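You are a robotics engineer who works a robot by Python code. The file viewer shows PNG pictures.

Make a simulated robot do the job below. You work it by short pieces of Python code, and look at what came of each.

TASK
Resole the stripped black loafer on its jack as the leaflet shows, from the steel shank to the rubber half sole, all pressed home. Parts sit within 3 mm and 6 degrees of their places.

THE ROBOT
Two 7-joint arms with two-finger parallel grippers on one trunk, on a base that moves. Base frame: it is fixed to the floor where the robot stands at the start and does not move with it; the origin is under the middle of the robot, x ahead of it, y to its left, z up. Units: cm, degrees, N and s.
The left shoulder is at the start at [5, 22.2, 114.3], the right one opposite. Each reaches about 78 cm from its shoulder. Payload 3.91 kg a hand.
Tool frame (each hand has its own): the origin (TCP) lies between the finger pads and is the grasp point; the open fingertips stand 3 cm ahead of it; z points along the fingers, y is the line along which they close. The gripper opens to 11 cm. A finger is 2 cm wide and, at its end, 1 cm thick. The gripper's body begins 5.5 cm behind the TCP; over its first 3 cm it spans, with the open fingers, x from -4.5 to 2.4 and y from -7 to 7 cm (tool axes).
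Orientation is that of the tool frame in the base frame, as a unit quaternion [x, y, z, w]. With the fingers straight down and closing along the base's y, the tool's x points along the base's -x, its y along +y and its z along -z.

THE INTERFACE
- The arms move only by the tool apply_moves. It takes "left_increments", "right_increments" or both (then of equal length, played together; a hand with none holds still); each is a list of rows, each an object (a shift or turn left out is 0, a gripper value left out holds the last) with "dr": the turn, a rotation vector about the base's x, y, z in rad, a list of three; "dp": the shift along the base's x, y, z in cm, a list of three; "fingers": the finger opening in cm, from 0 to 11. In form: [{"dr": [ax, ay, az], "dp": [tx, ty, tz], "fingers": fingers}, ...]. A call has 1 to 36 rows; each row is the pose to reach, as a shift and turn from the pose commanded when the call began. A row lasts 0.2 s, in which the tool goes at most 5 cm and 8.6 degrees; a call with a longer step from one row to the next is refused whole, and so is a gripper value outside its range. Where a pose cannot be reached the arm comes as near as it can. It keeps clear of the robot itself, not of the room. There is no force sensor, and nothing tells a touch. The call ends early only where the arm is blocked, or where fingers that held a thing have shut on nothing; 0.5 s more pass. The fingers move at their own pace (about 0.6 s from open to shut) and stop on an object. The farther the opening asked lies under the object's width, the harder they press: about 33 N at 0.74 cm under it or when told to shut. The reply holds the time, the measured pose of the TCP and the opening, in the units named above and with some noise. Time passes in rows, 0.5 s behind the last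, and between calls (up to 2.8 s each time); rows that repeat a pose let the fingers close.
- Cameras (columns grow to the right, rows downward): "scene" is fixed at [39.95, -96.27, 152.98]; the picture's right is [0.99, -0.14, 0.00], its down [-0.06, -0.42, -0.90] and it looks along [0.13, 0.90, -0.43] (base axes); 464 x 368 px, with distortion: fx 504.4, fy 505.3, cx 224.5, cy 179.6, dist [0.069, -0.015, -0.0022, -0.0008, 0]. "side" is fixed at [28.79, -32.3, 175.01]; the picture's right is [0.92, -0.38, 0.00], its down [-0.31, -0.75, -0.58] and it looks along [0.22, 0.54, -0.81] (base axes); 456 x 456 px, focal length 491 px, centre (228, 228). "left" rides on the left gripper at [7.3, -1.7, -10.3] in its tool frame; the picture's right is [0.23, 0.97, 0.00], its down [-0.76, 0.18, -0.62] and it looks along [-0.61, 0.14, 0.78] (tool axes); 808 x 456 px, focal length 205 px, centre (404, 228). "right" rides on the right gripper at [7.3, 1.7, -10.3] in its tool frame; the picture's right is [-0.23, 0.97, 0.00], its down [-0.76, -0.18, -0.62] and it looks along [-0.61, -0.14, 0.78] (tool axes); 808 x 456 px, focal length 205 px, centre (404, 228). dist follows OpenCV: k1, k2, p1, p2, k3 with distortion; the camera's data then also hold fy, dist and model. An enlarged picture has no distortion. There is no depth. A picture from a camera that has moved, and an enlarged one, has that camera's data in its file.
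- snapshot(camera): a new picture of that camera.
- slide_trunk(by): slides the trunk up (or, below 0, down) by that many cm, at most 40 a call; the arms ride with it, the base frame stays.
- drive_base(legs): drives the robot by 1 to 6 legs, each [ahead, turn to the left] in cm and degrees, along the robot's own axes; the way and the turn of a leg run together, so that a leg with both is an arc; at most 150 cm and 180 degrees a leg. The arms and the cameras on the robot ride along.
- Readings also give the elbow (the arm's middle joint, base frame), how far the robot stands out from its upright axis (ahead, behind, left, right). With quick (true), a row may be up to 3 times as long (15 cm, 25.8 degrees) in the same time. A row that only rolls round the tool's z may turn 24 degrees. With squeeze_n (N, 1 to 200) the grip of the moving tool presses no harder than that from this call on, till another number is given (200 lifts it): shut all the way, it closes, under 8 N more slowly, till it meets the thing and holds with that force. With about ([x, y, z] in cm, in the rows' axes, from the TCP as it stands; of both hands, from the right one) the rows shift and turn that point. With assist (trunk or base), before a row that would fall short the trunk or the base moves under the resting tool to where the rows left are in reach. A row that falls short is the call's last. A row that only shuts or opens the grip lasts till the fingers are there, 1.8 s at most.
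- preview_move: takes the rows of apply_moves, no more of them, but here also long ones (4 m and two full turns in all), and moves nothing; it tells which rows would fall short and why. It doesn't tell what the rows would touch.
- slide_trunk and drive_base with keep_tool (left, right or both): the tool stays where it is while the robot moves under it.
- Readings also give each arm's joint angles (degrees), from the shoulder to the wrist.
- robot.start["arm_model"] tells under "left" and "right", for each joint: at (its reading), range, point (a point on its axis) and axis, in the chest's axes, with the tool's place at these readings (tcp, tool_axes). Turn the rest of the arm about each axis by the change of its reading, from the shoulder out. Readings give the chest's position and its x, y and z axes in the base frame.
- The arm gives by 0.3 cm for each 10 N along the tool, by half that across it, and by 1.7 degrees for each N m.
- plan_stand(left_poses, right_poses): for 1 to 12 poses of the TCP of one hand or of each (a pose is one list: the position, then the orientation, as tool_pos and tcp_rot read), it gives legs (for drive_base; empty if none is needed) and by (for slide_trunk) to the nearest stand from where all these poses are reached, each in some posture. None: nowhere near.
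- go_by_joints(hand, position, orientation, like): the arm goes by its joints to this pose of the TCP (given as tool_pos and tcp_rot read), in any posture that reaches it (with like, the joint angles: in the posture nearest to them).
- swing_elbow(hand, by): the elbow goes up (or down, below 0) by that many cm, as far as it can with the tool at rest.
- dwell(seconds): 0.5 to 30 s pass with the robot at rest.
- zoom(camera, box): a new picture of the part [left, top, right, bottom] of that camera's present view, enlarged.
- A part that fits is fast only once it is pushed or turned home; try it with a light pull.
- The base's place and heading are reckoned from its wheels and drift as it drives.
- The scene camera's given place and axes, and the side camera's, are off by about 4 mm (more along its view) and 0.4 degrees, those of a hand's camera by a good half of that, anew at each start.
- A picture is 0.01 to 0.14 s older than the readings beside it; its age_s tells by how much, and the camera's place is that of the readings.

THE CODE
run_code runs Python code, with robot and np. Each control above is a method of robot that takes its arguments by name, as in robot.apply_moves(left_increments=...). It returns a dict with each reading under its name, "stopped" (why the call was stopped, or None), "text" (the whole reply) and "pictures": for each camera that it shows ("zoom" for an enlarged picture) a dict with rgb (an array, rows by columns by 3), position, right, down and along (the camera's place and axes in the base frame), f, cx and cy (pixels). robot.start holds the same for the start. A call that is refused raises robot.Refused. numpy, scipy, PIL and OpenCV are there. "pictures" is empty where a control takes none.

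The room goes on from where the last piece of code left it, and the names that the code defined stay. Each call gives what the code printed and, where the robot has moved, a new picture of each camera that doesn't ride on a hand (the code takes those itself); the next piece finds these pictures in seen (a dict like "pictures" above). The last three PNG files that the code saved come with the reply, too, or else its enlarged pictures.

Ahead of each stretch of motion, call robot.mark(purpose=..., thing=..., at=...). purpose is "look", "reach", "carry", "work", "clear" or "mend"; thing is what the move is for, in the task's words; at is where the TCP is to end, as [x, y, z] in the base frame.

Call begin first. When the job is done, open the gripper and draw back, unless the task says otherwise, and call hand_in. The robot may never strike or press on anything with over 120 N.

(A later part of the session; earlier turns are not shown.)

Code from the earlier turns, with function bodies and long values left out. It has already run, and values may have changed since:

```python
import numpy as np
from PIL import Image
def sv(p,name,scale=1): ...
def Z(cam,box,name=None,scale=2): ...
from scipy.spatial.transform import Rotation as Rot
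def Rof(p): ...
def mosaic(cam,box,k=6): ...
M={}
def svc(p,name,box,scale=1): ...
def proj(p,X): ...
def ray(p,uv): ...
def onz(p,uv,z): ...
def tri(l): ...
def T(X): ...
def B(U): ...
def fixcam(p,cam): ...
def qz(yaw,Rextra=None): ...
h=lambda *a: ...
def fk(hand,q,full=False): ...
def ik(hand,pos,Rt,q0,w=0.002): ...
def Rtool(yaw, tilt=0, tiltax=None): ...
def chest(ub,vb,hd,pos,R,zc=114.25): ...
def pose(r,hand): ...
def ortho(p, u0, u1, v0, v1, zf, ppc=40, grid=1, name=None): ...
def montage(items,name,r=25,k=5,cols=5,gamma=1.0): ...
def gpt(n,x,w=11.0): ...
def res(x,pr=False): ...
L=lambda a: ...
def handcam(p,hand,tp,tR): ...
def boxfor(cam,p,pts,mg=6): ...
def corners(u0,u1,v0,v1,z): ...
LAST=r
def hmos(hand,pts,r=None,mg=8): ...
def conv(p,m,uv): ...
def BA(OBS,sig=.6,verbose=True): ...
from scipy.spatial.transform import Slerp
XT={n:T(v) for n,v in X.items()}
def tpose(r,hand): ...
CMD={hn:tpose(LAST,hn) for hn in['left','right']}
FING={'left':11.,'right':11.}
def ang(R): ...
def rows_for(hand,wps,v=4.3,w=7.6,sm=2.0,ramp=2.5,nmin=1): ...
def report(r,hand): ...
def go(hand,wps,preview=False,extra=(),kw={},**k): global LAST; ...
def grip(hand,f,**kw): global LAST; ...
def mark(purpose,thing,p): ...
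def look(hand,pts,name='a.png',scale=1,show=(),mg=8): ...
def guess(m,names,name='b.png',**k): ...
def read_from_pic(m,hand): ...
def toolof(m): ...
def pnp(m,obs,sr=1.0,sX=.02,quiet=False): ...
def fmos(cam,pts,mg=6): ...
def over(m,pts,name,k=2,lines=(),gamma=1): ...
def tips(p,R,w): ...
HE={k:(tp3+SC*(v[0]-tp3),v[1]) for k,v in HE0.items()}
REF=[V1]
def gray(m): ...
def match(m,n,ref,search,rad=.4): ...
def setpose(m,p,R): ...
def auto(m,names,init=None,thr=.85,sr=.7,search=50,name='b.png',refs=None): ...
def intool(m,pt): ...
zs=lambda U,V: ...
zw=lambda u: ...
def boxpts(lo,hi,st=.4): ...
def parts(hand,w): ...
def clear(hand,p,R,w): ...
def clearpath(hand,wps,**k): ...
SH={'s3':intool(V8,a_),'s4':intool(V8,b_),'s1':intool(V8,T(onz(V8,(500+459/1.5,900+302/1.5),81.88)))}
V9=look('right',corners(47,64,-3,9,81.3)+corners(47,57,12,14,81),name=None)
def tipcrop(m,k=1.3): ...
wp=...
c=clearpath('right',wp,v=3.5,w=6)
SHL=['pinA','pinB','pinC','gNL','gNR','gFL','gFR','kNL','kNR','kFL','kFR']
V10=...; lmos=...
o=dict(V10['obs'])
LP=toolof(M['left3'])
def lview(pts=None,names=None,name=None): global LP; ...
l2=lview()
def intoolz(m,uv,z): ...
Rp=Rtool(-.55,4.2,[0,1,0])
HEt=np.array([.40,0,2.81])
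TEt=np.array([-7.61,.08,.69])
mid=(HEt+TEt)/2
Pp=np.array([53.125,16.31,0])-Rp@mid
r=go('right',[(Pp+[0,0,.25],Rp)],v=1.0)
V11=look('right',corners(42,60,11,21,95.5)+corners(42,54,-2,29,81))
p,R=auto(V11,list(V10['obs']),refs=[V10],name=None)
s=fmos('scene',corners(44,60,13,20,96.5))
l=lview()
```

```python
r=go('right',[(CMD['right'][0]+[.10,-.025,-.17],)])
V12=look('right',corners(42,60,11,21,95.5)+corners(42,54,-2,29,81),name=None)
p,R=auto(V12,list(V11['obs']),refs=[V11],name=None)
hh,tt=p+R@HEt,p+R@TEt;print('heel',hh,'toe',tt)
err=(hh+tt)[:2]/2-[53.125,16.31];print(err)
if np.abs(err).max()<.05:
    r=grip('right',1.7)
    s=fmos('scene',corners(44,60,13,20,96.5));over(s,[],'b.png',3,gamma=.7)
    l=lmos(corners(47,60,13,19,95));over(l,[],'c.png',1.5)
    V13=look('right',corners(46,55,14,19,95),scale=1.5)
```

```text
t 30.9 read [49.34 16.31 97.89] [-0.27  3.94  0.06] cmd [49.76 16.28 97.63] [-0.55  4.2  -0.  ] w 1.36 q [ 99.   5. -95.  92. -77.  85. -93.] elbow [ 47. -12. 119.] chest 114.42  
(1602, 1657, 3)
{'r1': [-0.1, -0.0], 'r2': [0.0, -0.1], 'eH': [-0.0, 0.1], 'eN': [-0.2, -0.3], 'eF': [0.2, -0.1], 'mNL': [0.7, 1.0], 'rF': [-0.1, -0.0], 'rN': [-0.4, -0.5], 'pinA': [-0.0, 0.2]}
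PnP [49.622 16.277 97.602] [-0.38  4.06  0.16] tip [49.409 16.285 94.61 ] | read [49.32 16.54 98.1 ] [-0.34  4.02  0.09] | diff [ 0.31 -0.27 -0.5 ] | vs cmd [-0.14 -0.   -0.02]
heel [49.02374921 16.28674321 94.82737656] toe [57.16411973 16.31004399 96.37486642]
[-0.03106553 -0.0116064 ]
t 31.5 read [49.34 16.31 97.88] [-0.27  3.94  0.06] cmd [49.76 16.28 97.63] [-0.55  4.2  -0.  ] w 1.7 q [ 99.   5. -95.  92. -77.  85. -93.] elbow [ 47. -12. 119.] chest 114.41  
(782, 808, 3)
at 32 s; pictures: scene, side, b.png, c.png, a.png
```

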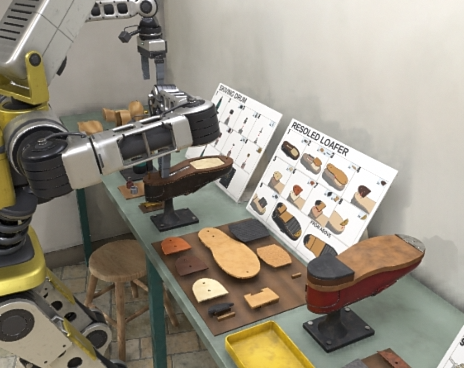

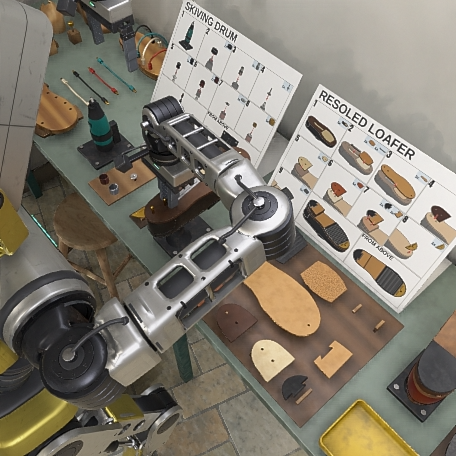

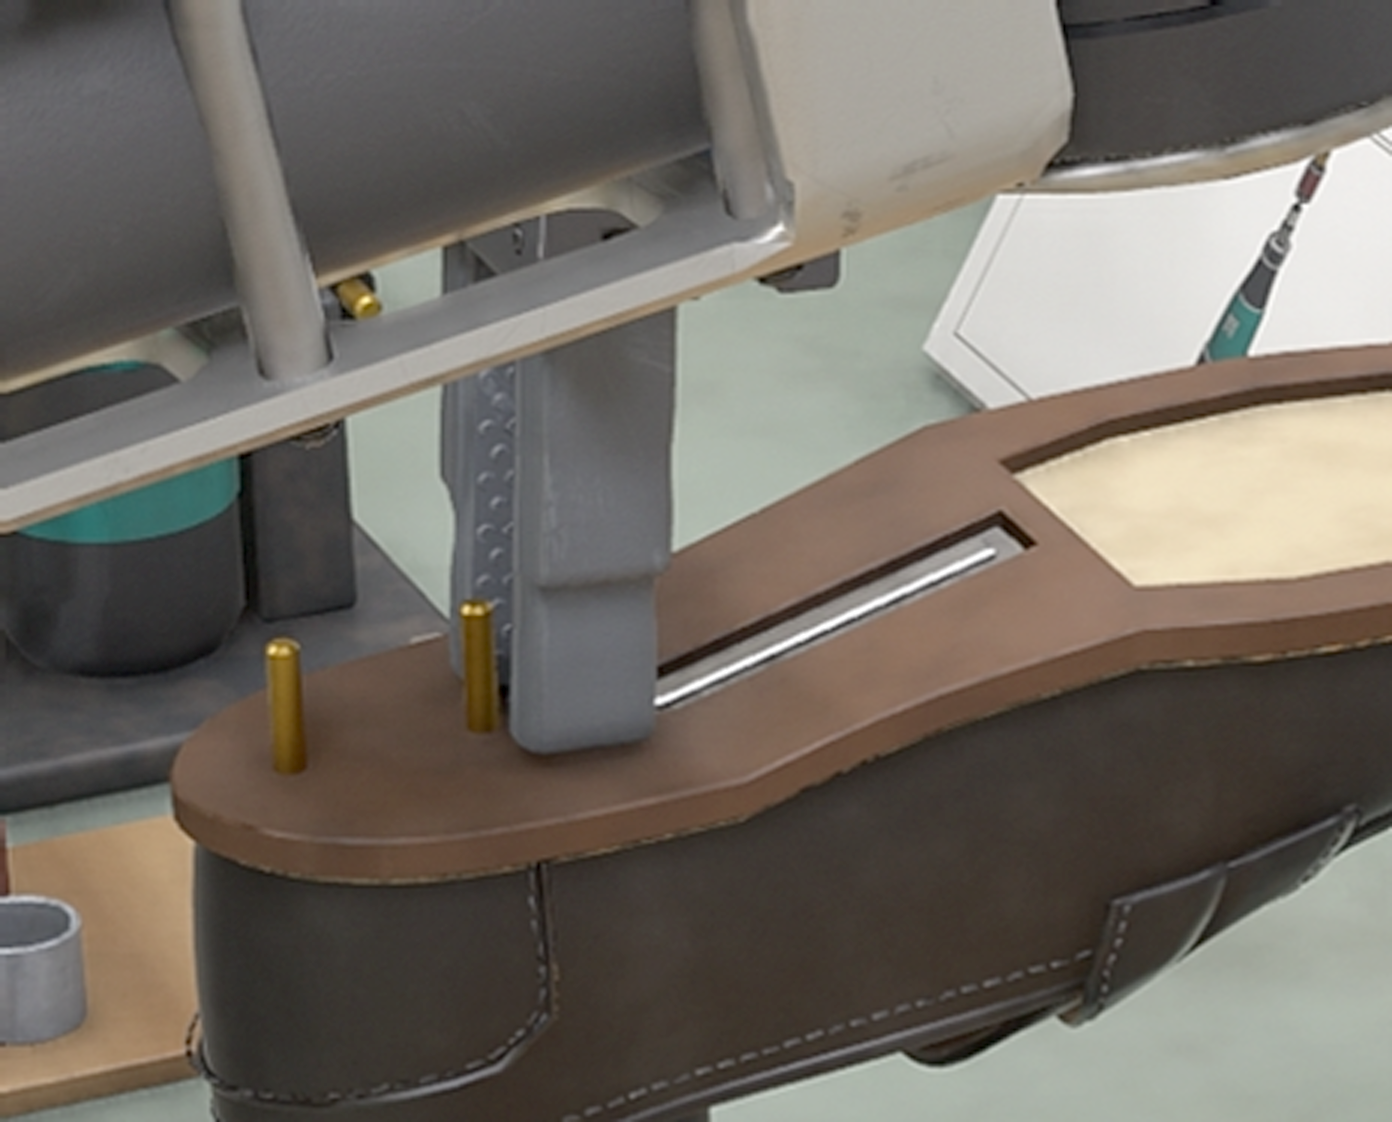

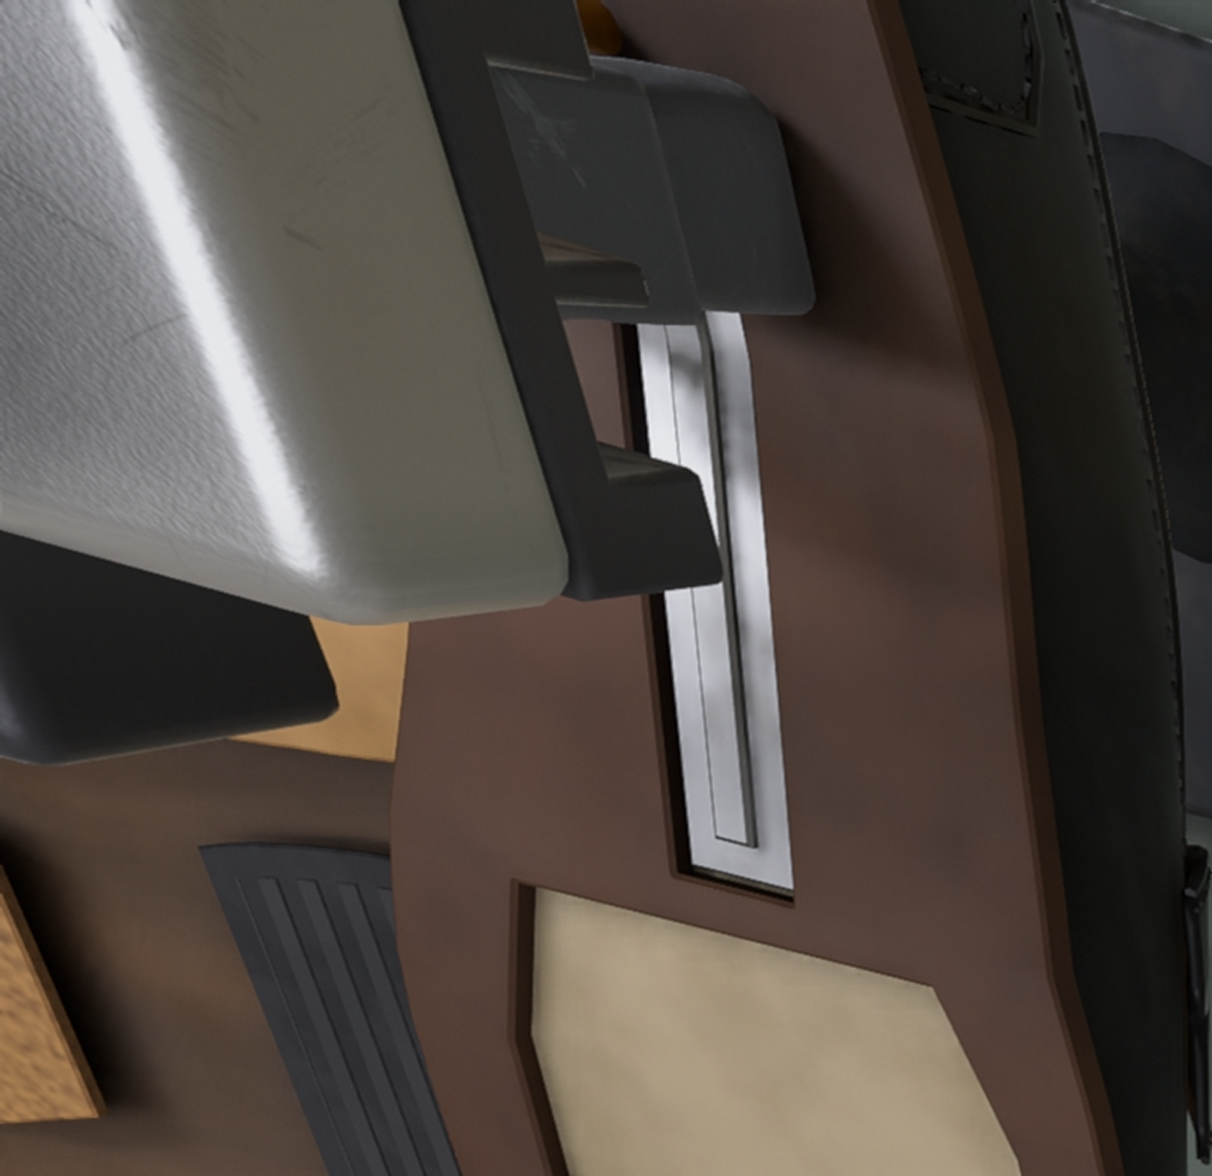

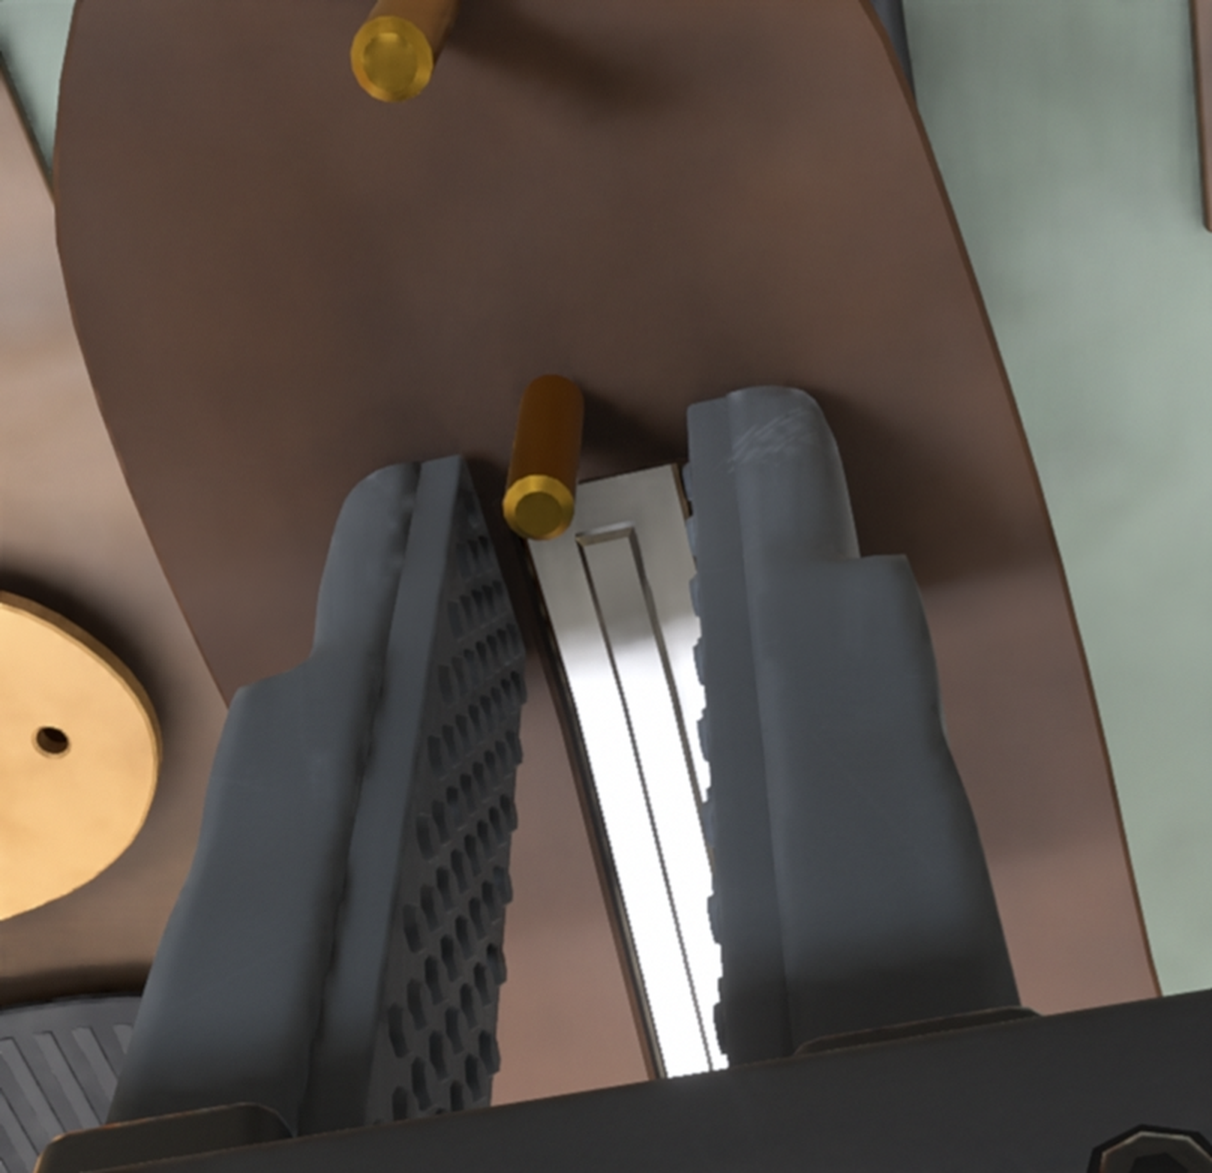

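```python
L13=l
CMD['right']=(p+[.03,0,0],R)
Rq=Rot.from_euler('y',-14.75,degrees=True).as_matrix()@Rtool(0,8,[1,0,0]);ft=np.array([0,-1.35,3.1])
Pq=np.array([53.3,16.31,zw(53.3)-.08])-Rq@ft
mark('work','steel shank',Pq)
up=Pq-.55*Rq[:,2]
r=go('right',[((p+up)/2+[.2,0,.5],Slerp([0,1],Rot.from_matrix([R,Rq]))(.45).as_matrix()),(up,Rq)],v=2,w=7,sm=.5)
V14=look('right',corners(42,60,11,21,95.5)+corners(42,54,-2,29,81))
p,R=auto(V14,list(V10['obs'])+['kNL','kNR','kFL','kFR','uNB','uNF'],name=None);print(p+R@ft,up+Rq@ft)
```

```text
t 33.0 read [52.02 17.29 98.88] [  1.64 -14.34   8.05] cmd [52.33 17.14 98.61] [  2.1  -14.6    8.27] w 1.66 q [102.   9. -97. 102. -94.  75. -85.] elbow [ 47. -14. 121.] chest 114.41  
(1598, 2292, 3)
{'gNL': [-1.2, 0.2], 'r1': [2.1, -0.2], 'r2': [0.8, 0.1], 'eH': [0.3, 0.5], 'eF': [-0.3, -0.9], 'rF': [0.1, 1.3], 'rN': [-1.1, -0.7], 'uNB': [1.6, -2.4], 'uNF': [-1.3, 1.0]}
PnP [52.356 17.366 98.565] [  1.61 -14.57   7.78] tip [53.111 17.759 95.689] | read [52.03 17.42 98.99] [  1.71 -14.55   8.11] | diff [ 0.33 -0.05 -0.43] | vs cmd [ 0.02  0.23 -0.04]
[53.17292654 16.43349948 95.41944371] [53.1613317  16.23345479 95.45508619]
at 33 s; pictures: scene, side, a.png
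```

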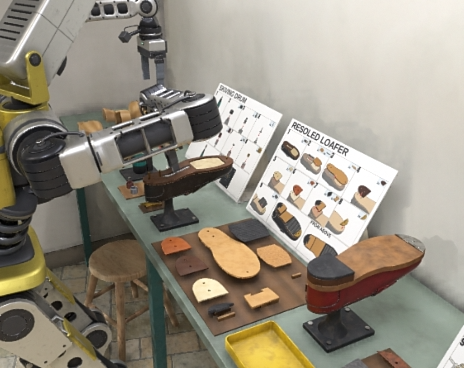

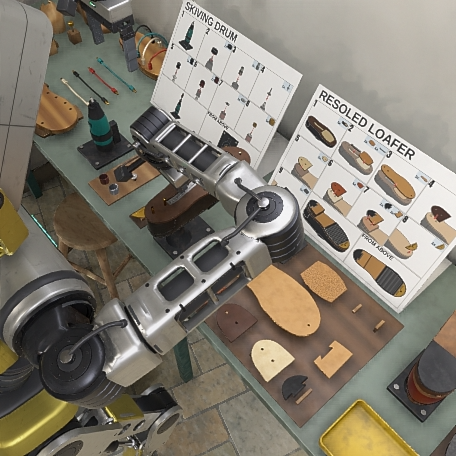

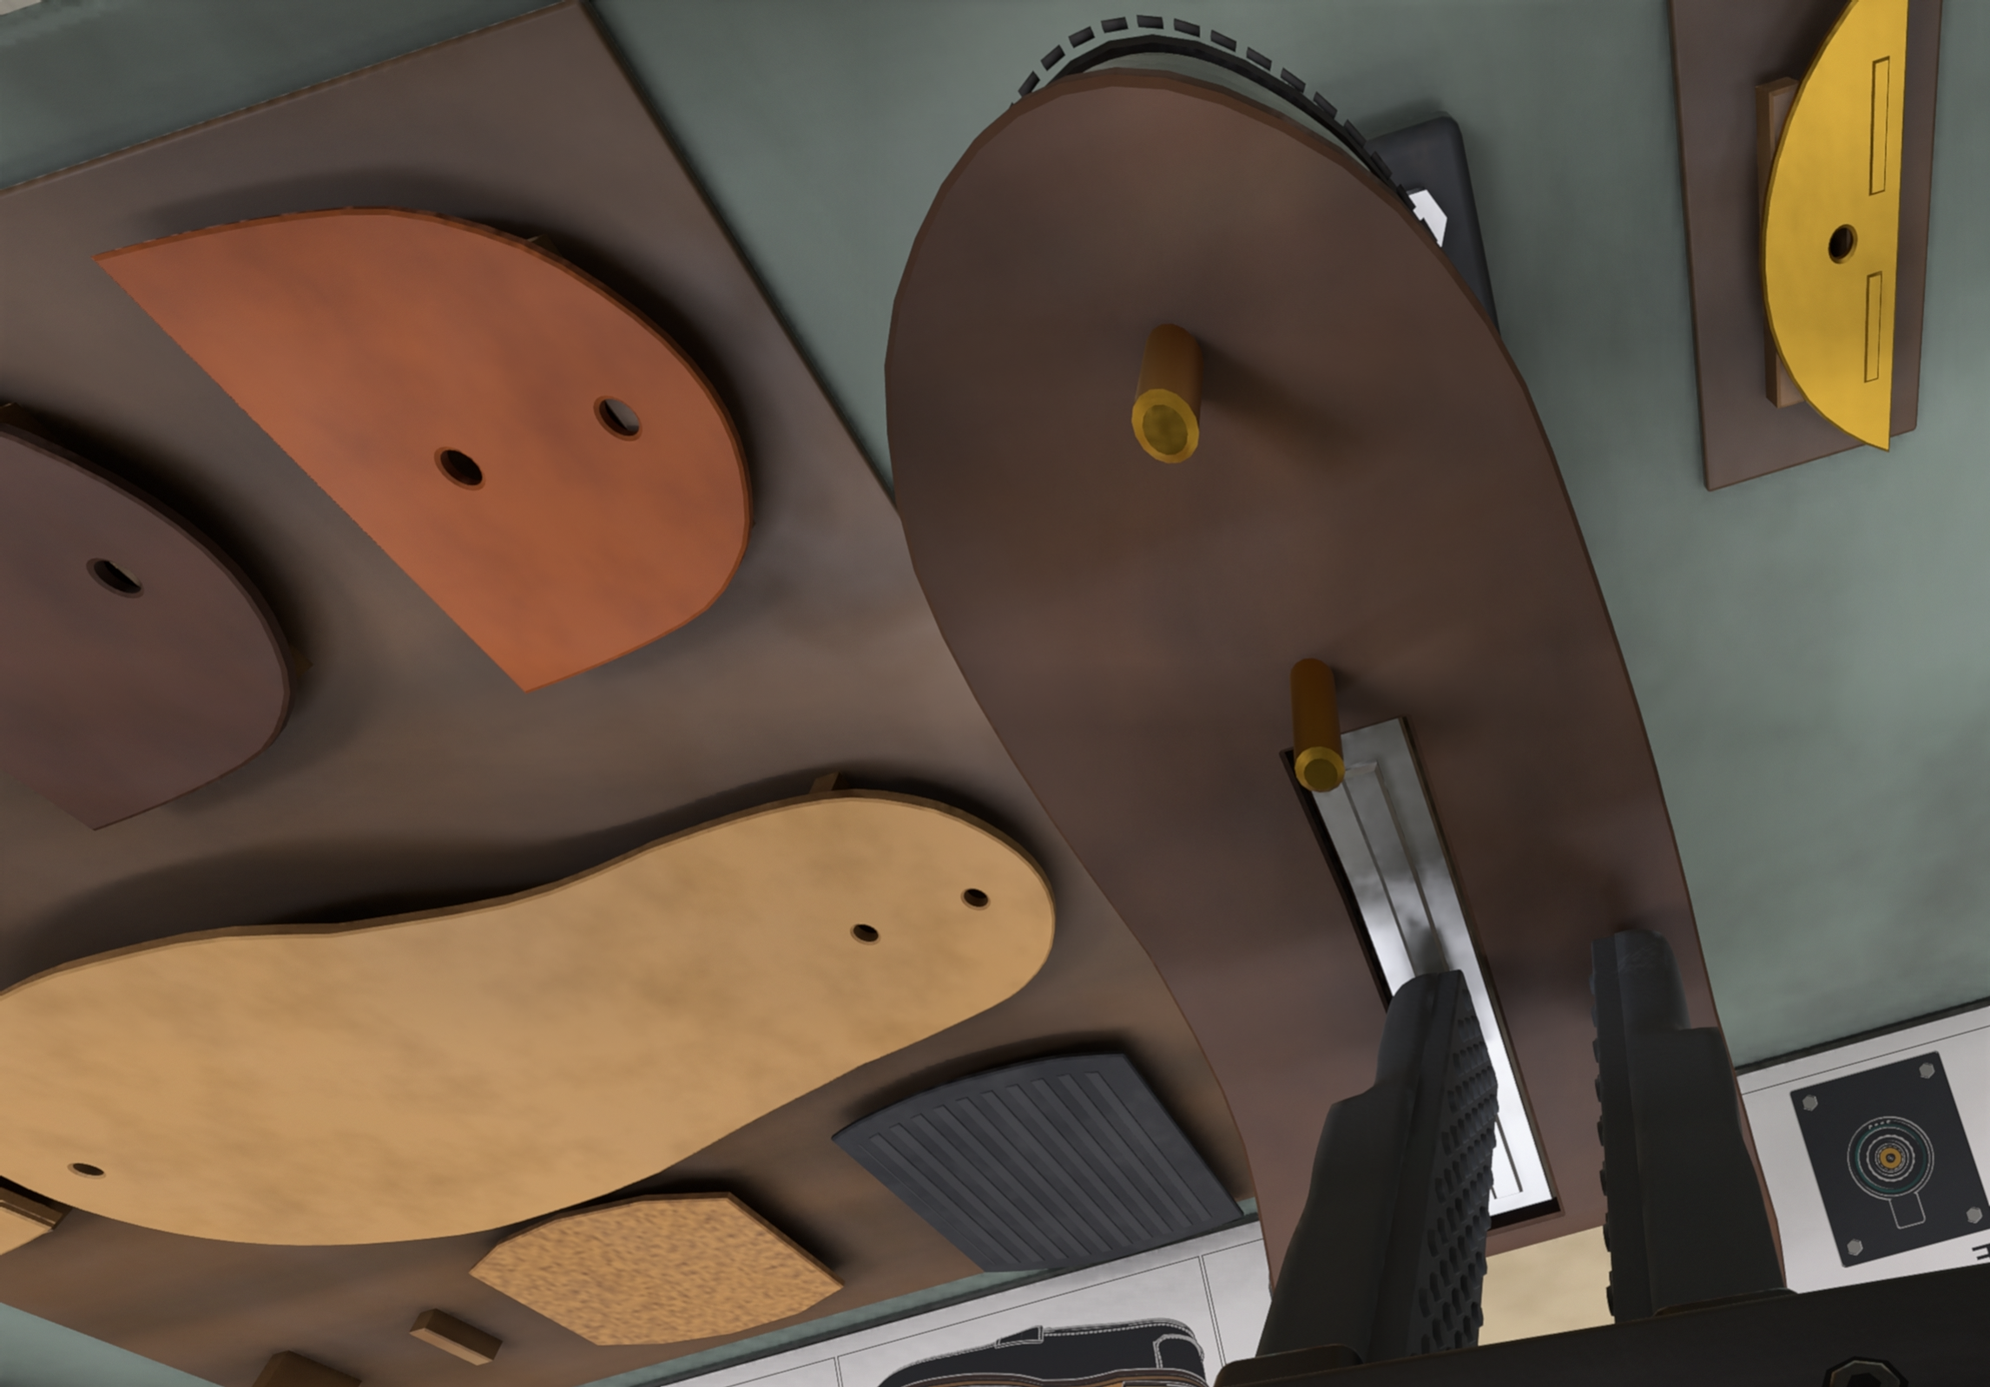

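```python
k14=2292/1990;o=dict(V14['obs']);o.update(pinA=np.array((1165,426))*k14,pinB=np.array((1319.5,773))*k14,gFL=np.array((1561,1213))*k14)
p,R=pnp(V14,o,sX=.01);REF.append(V14);CMD['right']=(p,R)
Pq=np.array([53.3,16.34,zw(53.3)-.08])-R@ft
r=go('right',[(Pq-.2*R[:,2],),(Pq+1.0*R[:,2],)],v=.5,sm=.1)
V15=look('right',corners(44,60,11,21,95.5)+corners(45,54,-2,29,81))
p2,R2=auto(V15,list(V14['obs']),refs=[V14],init=(Pq,R),name=None);q=p2+R2@ft;print(q,q[2]-zw(q[0]))
l=lmos(corners(47,60,13,19,95));over(l,[],'c.png',1.2);s=fmos('scene',corners(44,60,13,20,96.5));over(s,[],'b.png',3,gamma=.7);
```

```text
{'gNL': [-7.2, 2.0], 'r1': [1.2, -0.0], 'r2': [0.4, 0.2], 'eH': [-0.2, 0.1], 'eF': [-0.3, -0.9], 'rF': [0.1, 0.9], 'rN': [-0.6, -0.2], 'uNB': [1.3, -2.9], 'uNF': [-1.0, -0.1], 'pinA': [0.4, -7.9], 'pinB': [2.1, -0.1], 'gFL': [-0.7, 3.0]}
PnP [52.35  17.291 98.58 ] [  1.66 -14.55   7.97] tip [53.104 17.693 95.705] | read [52.03 17.42 98.99] [  1.71 -14.55   8.11] | diff [ 0.32 -0.12 -0.41] | vs cmd [ 0.02  0.15 -0.03]
t 34.4 read [52.16 17.34 98.31] [  1.53 -14.78   7.86] cmd [52.73 17.4  97.12] [  1.66 -14.55   7.97] w 1.67 q [102.   8. -98. 102. -95.  75. -85.] elbow [ 47. -14. 120.] chest 114.4  
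(1619, 2079, 3)
{'gNL': [0.3, -0.0], 'r1': [-0.1, 0.1], 'r2': [-0.1, 0.1], 'eH': [0.2, 0.1], 'eF': [0.0, -0.0], 'rF': [0.1, 0.0], 'uNB': [-0.0, -0.2], 'uNF': [0.0, 0.0], 'pinA': [-0.2, 0.1], 'pinB': [0.1, -0.2], 'gFL': [-0.3, -0.0]}
PnP [52.493 17.221 98.019] [  1.59 -14.84   8.  ] tip [53.261 17.624 95.147] | read [52.15 17.38 98.34] [  1.57 -14.82   7.86] | diff [ 0.35 -0.16 -0.32] | vs cmd [-0.24 -0.17  0.9 ]
[53.32325162 16.30020386 94.87320719] -0.14129282914534258
at 34 s; pictures: scene, side, a.png, c.png, b.png
```

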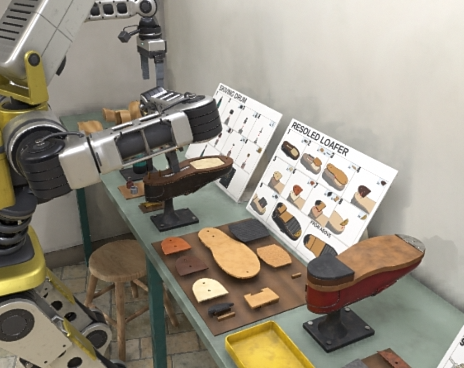

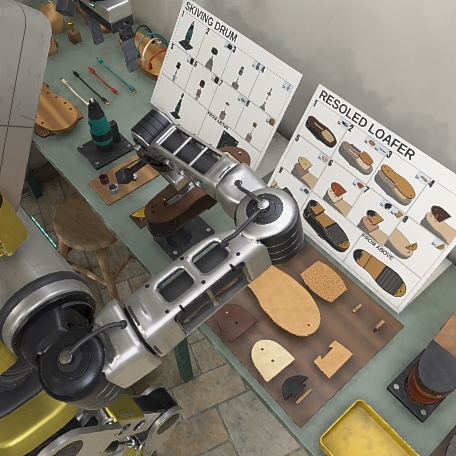

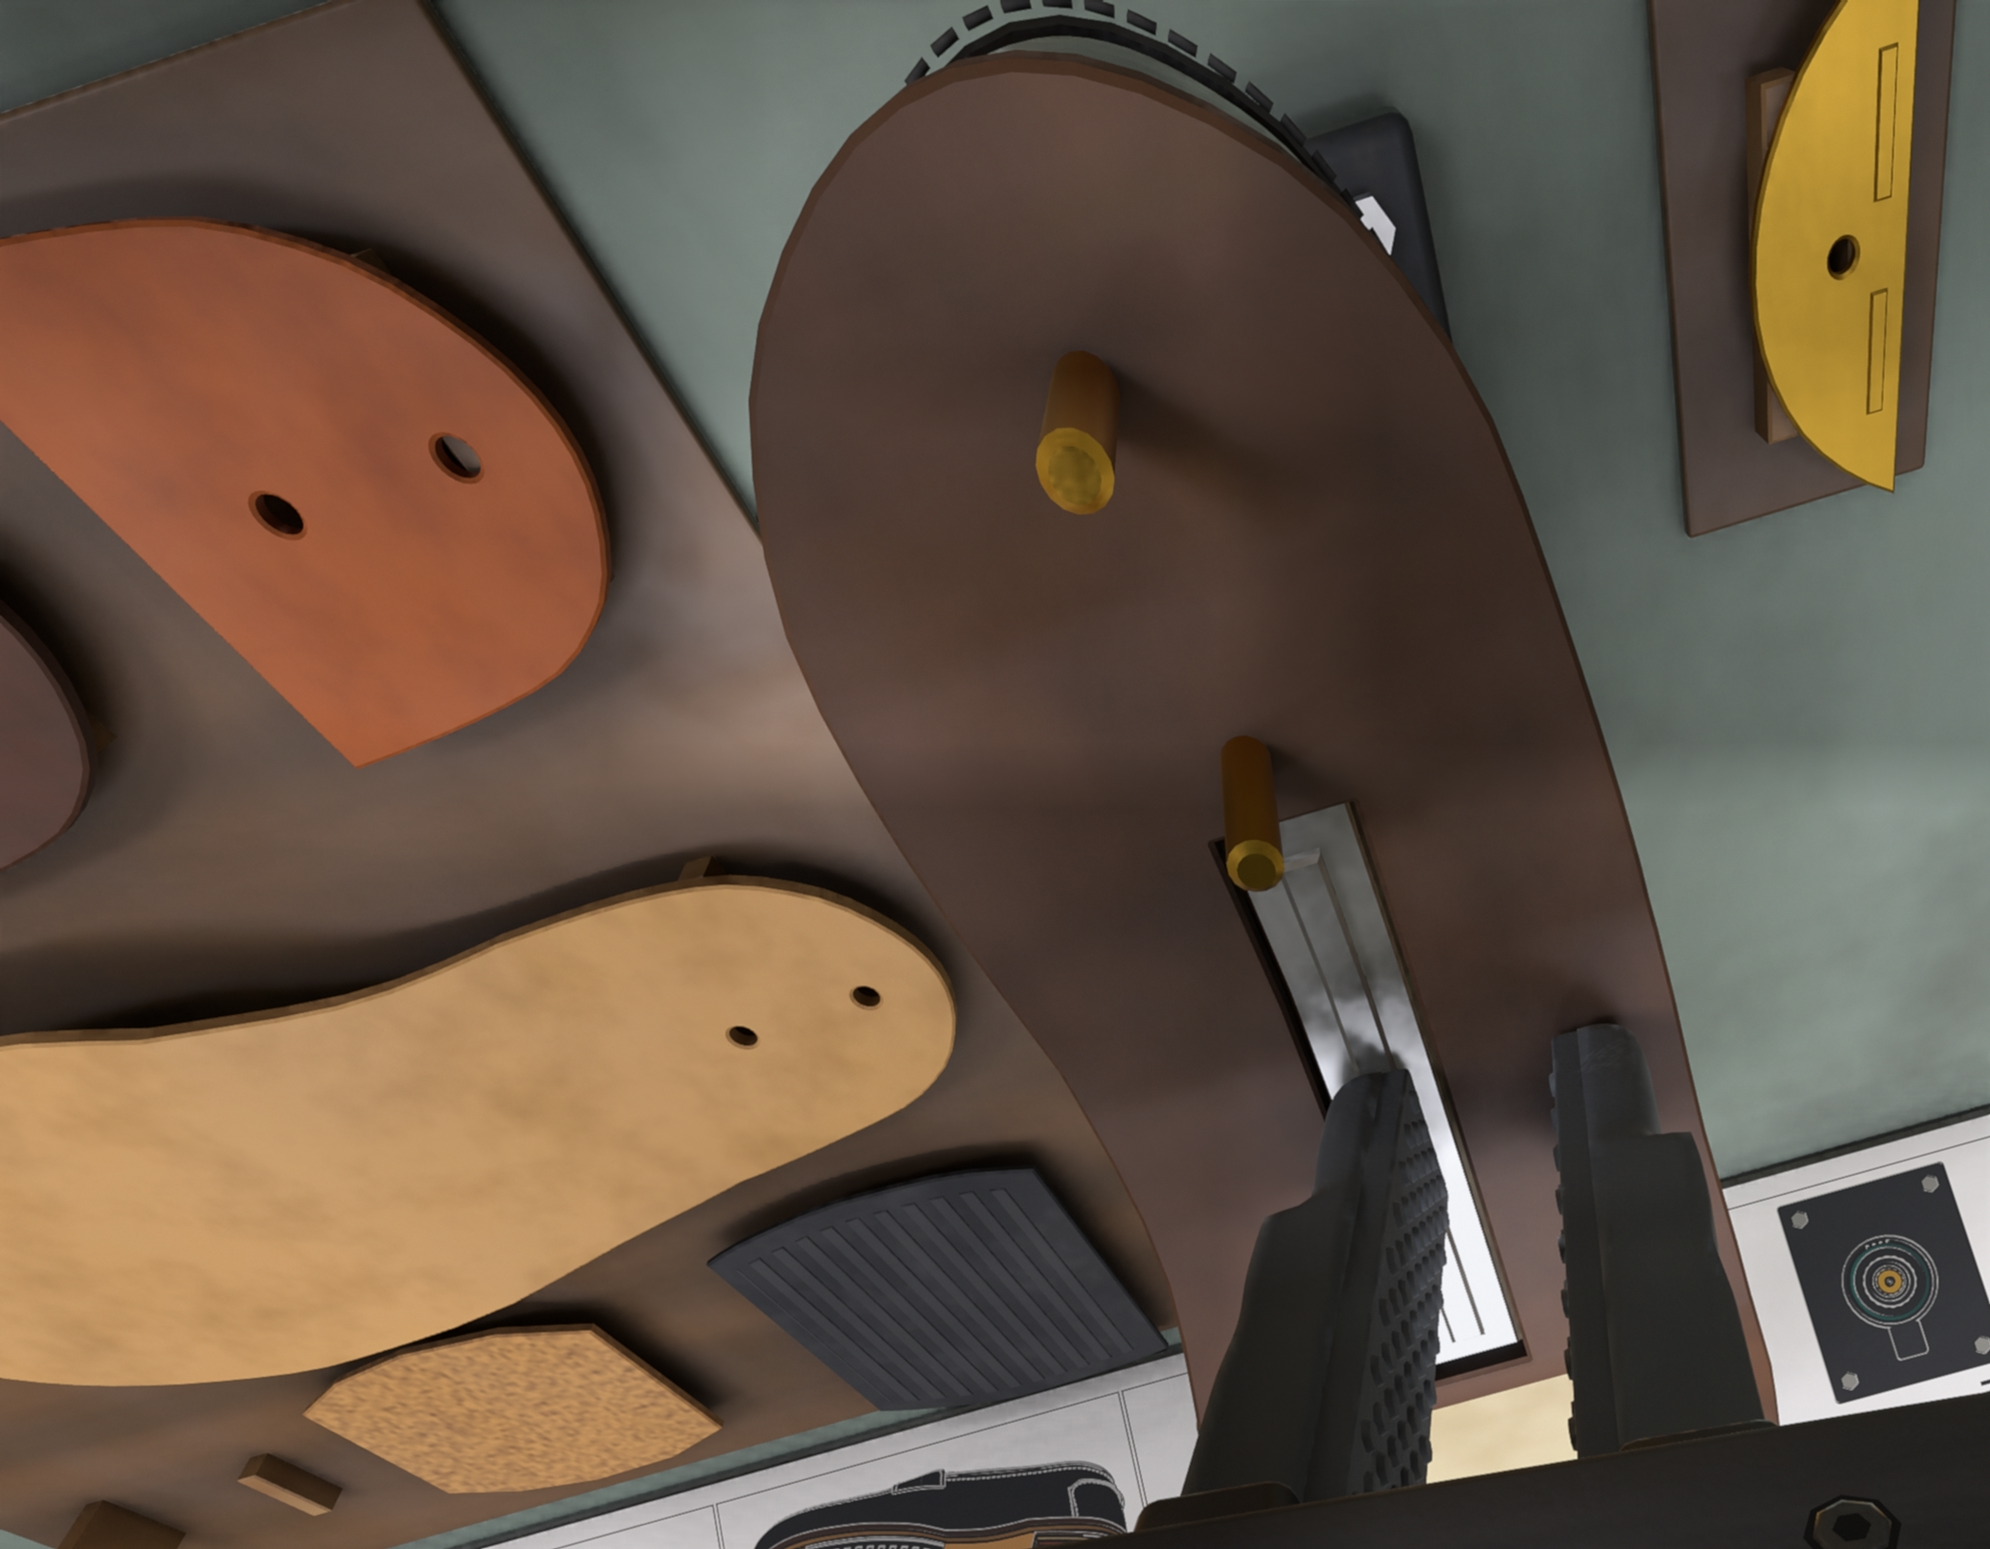

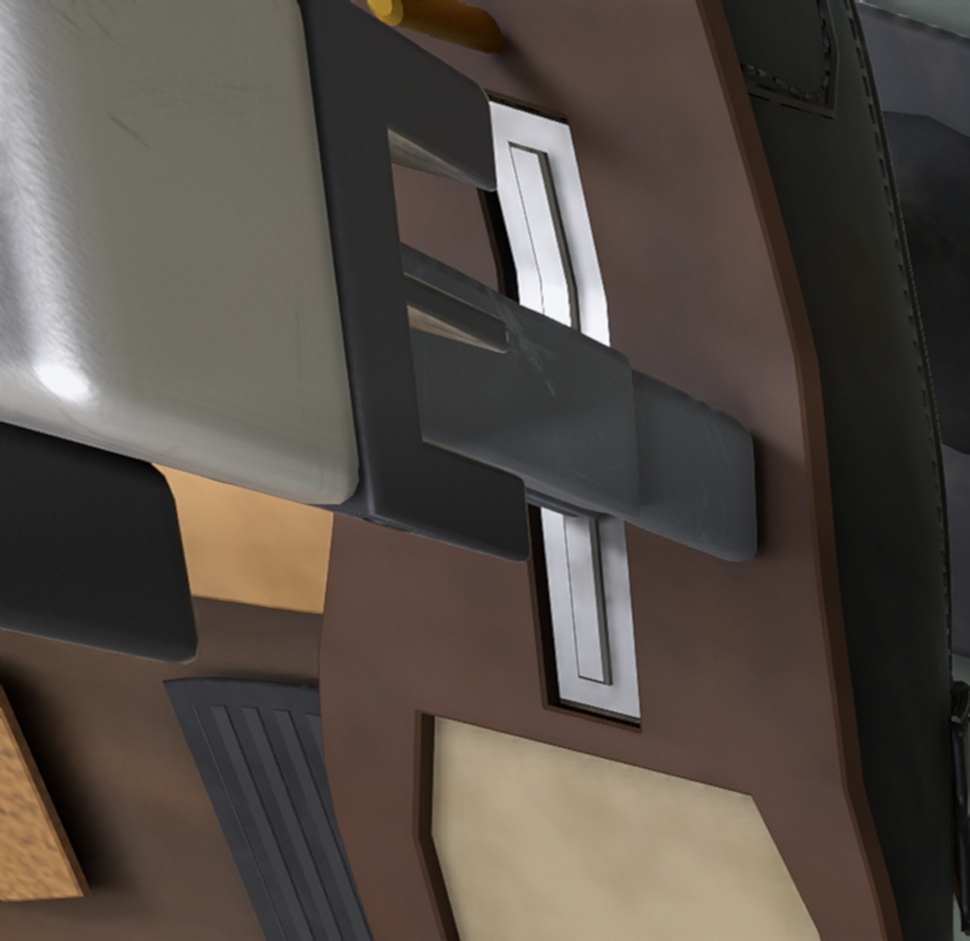

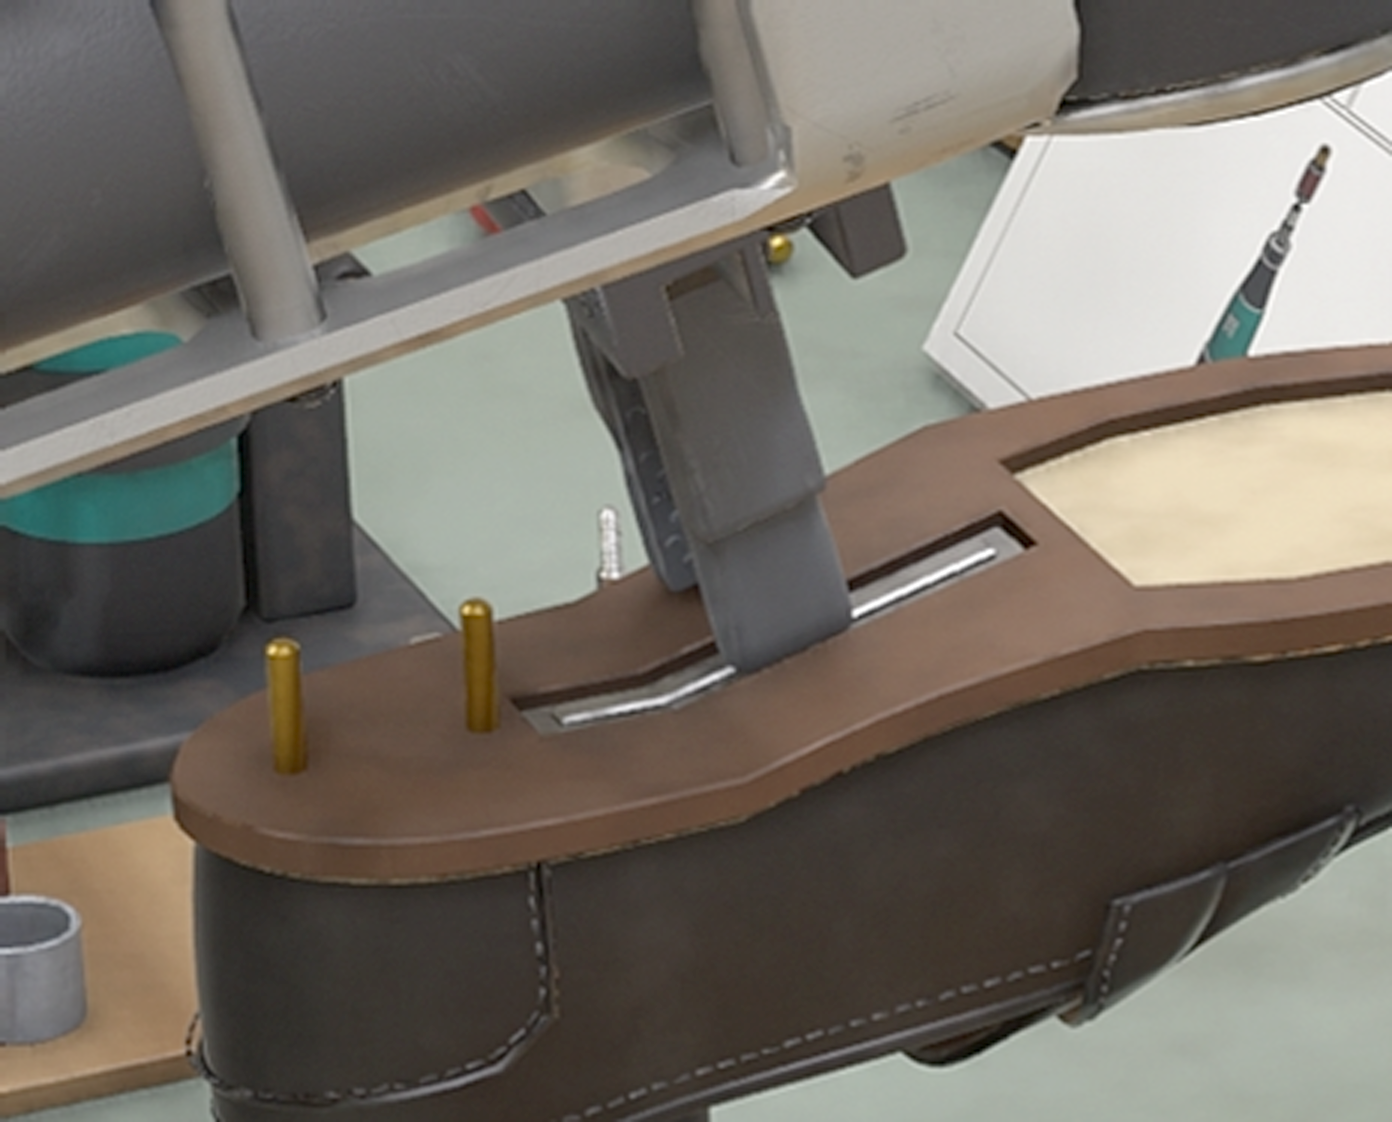

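```python
ob=(XT['oNB']+XT['oFB'])/2;of=(XT['oNF']+XT['oFF'])/2;d=of-ob;d[2]=0;d/=np.linalg.norm(d);yo=np.degrees(np.arctan2(d[1],d[0]))
Go=ob+4.75*d;Go[2]=83.87;Ro=Rtool(yo);print(Go,yo)
_parts=parts
def parts(hand,w):
    d=_parts(hand,w);d['fing']=np.vstack([boxpts([-1,w/2,-4],[1,w/2+1.1,3.1]),boxpts([-1,-w/2-1.1,-4],[1,-w/2,3.1])]);return d
def clearpath(hand,wps,skip=0,skipend=0,**k):
    rows,_,_=rows_for(hand,wps,**k);p0,R0=CMD[hand];out={};w=FING[hand];fl=[]
    for i,r_ in enumerate(rows):
        w=r_.get('fingers',w)
        c=clear(hand,p0+T(r_['dp']),Rot.from_rotvec(T(r_['dr'])).as_matrix()@R0,w if w>0 else LAST[hand+'_width']);fl.append(float(c.pop('fing')))
        for kk,v in c.items(): out[kk]=float(min(out.get(kk,99),v))
    print(out,'fingers',np.round(fl,1));return out
c0=CMD['right'][0]
wp=[(c0-4.5*R[:,2],None,2.5),([56,8,102.5],Rtool(-18,-6,[0,1,0]),6),([64,-9,95],Rtool(-70),7.7),(Go+[0,0,6],Ro),(Go+[0,0,3.0],Ro)]
c=clearpath('right',wp);r=go('right',wp,preview=True)
```

```text
[ 67.08689815 -14.11568157  83.87      ] -91.51861805729669
{'body': 5.97, 'blk': 8.64, 'cam': 9.28, 'carr': 5.43, 'wrist': 14.6} fingers [ 0.1  1.8  3.2  3.5  3.3  2.9  3.9  5.9  8.6 11.4 14.4 17.5 20.2 22.7 23.8 24.  24. ]
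17 every row is in reach
at 34 s; pictures: scene, side
```

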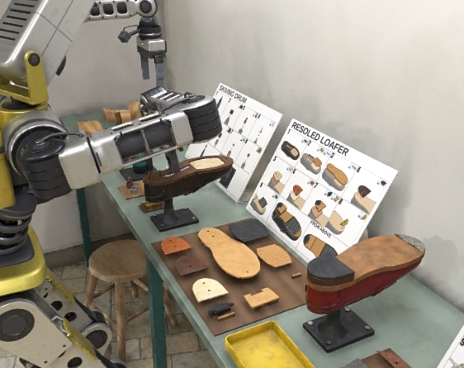

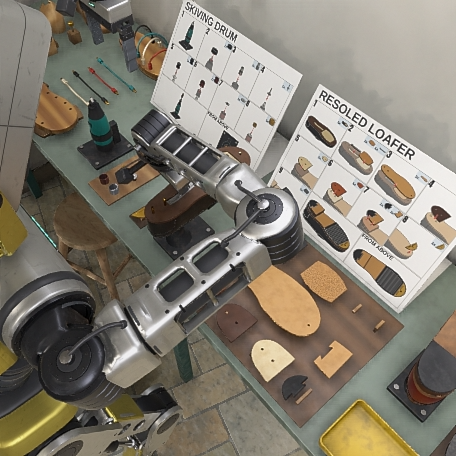

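```python
mark('reach','cork filler',Go)
r=go('right',wp,kw=dict(squeeze_n=10))
V16=look('right',corners(54,73,-30,-4,81.2))
MATL=['oNB','oFB','oNF','oFF','uNF','uFF','uNB','uFB','x1','x2','x3','x4','mFR','tFB','tNB','tFF','tNF','cF','dF','c1','c2','d1','d2','cN','dN','r1','r2','rF','rN','mNR','mNL','mFL','w1','w2','w3','w4']
p,R=auto(V16,MATL,search=60)
ortho(V16,58,73,-20,-8,81.18,ppc=70,name='c.png');
```

```text
t 38.1 read [ 66.9  -14.23  87.19] [-91.51   0.13   0.19] cmd [ 67.09 -14.12  86.87] [-91.52   0.    -0.  ] w 7.65 q [  89.   38. -105.   72.  -85.   75.  -54.] elbow [ 43. -28. 113.] chest 114.34  
(1847, 1929, 3)
{'oNB': [-1.2, 1.7], 'oFB': [0.8, -0.4], 'oNF': [3.3, 0.3], 'oFF': [-0.9, -2.9], 'x3': [-0.2, 1.5], 'x4': [0.3, -0.5], 'c1': [0.7, -0.7], 'c2': [-1.1, 0.2]}
PnP [ 67.14  -14.447  86.706] [-91.41   0.23  -0.  ] tip [ 67.128 -14.447  83.706] | read [ 66.82 -14.13  87.32] [-91.45   0.16   0.05] | diff [ 0.32 -0.32 -0.61] | vs cmd [ 0.05 -0.33 -0.16]
at 38 s; pictures: scene, side, a.png, b.png, c.png
```

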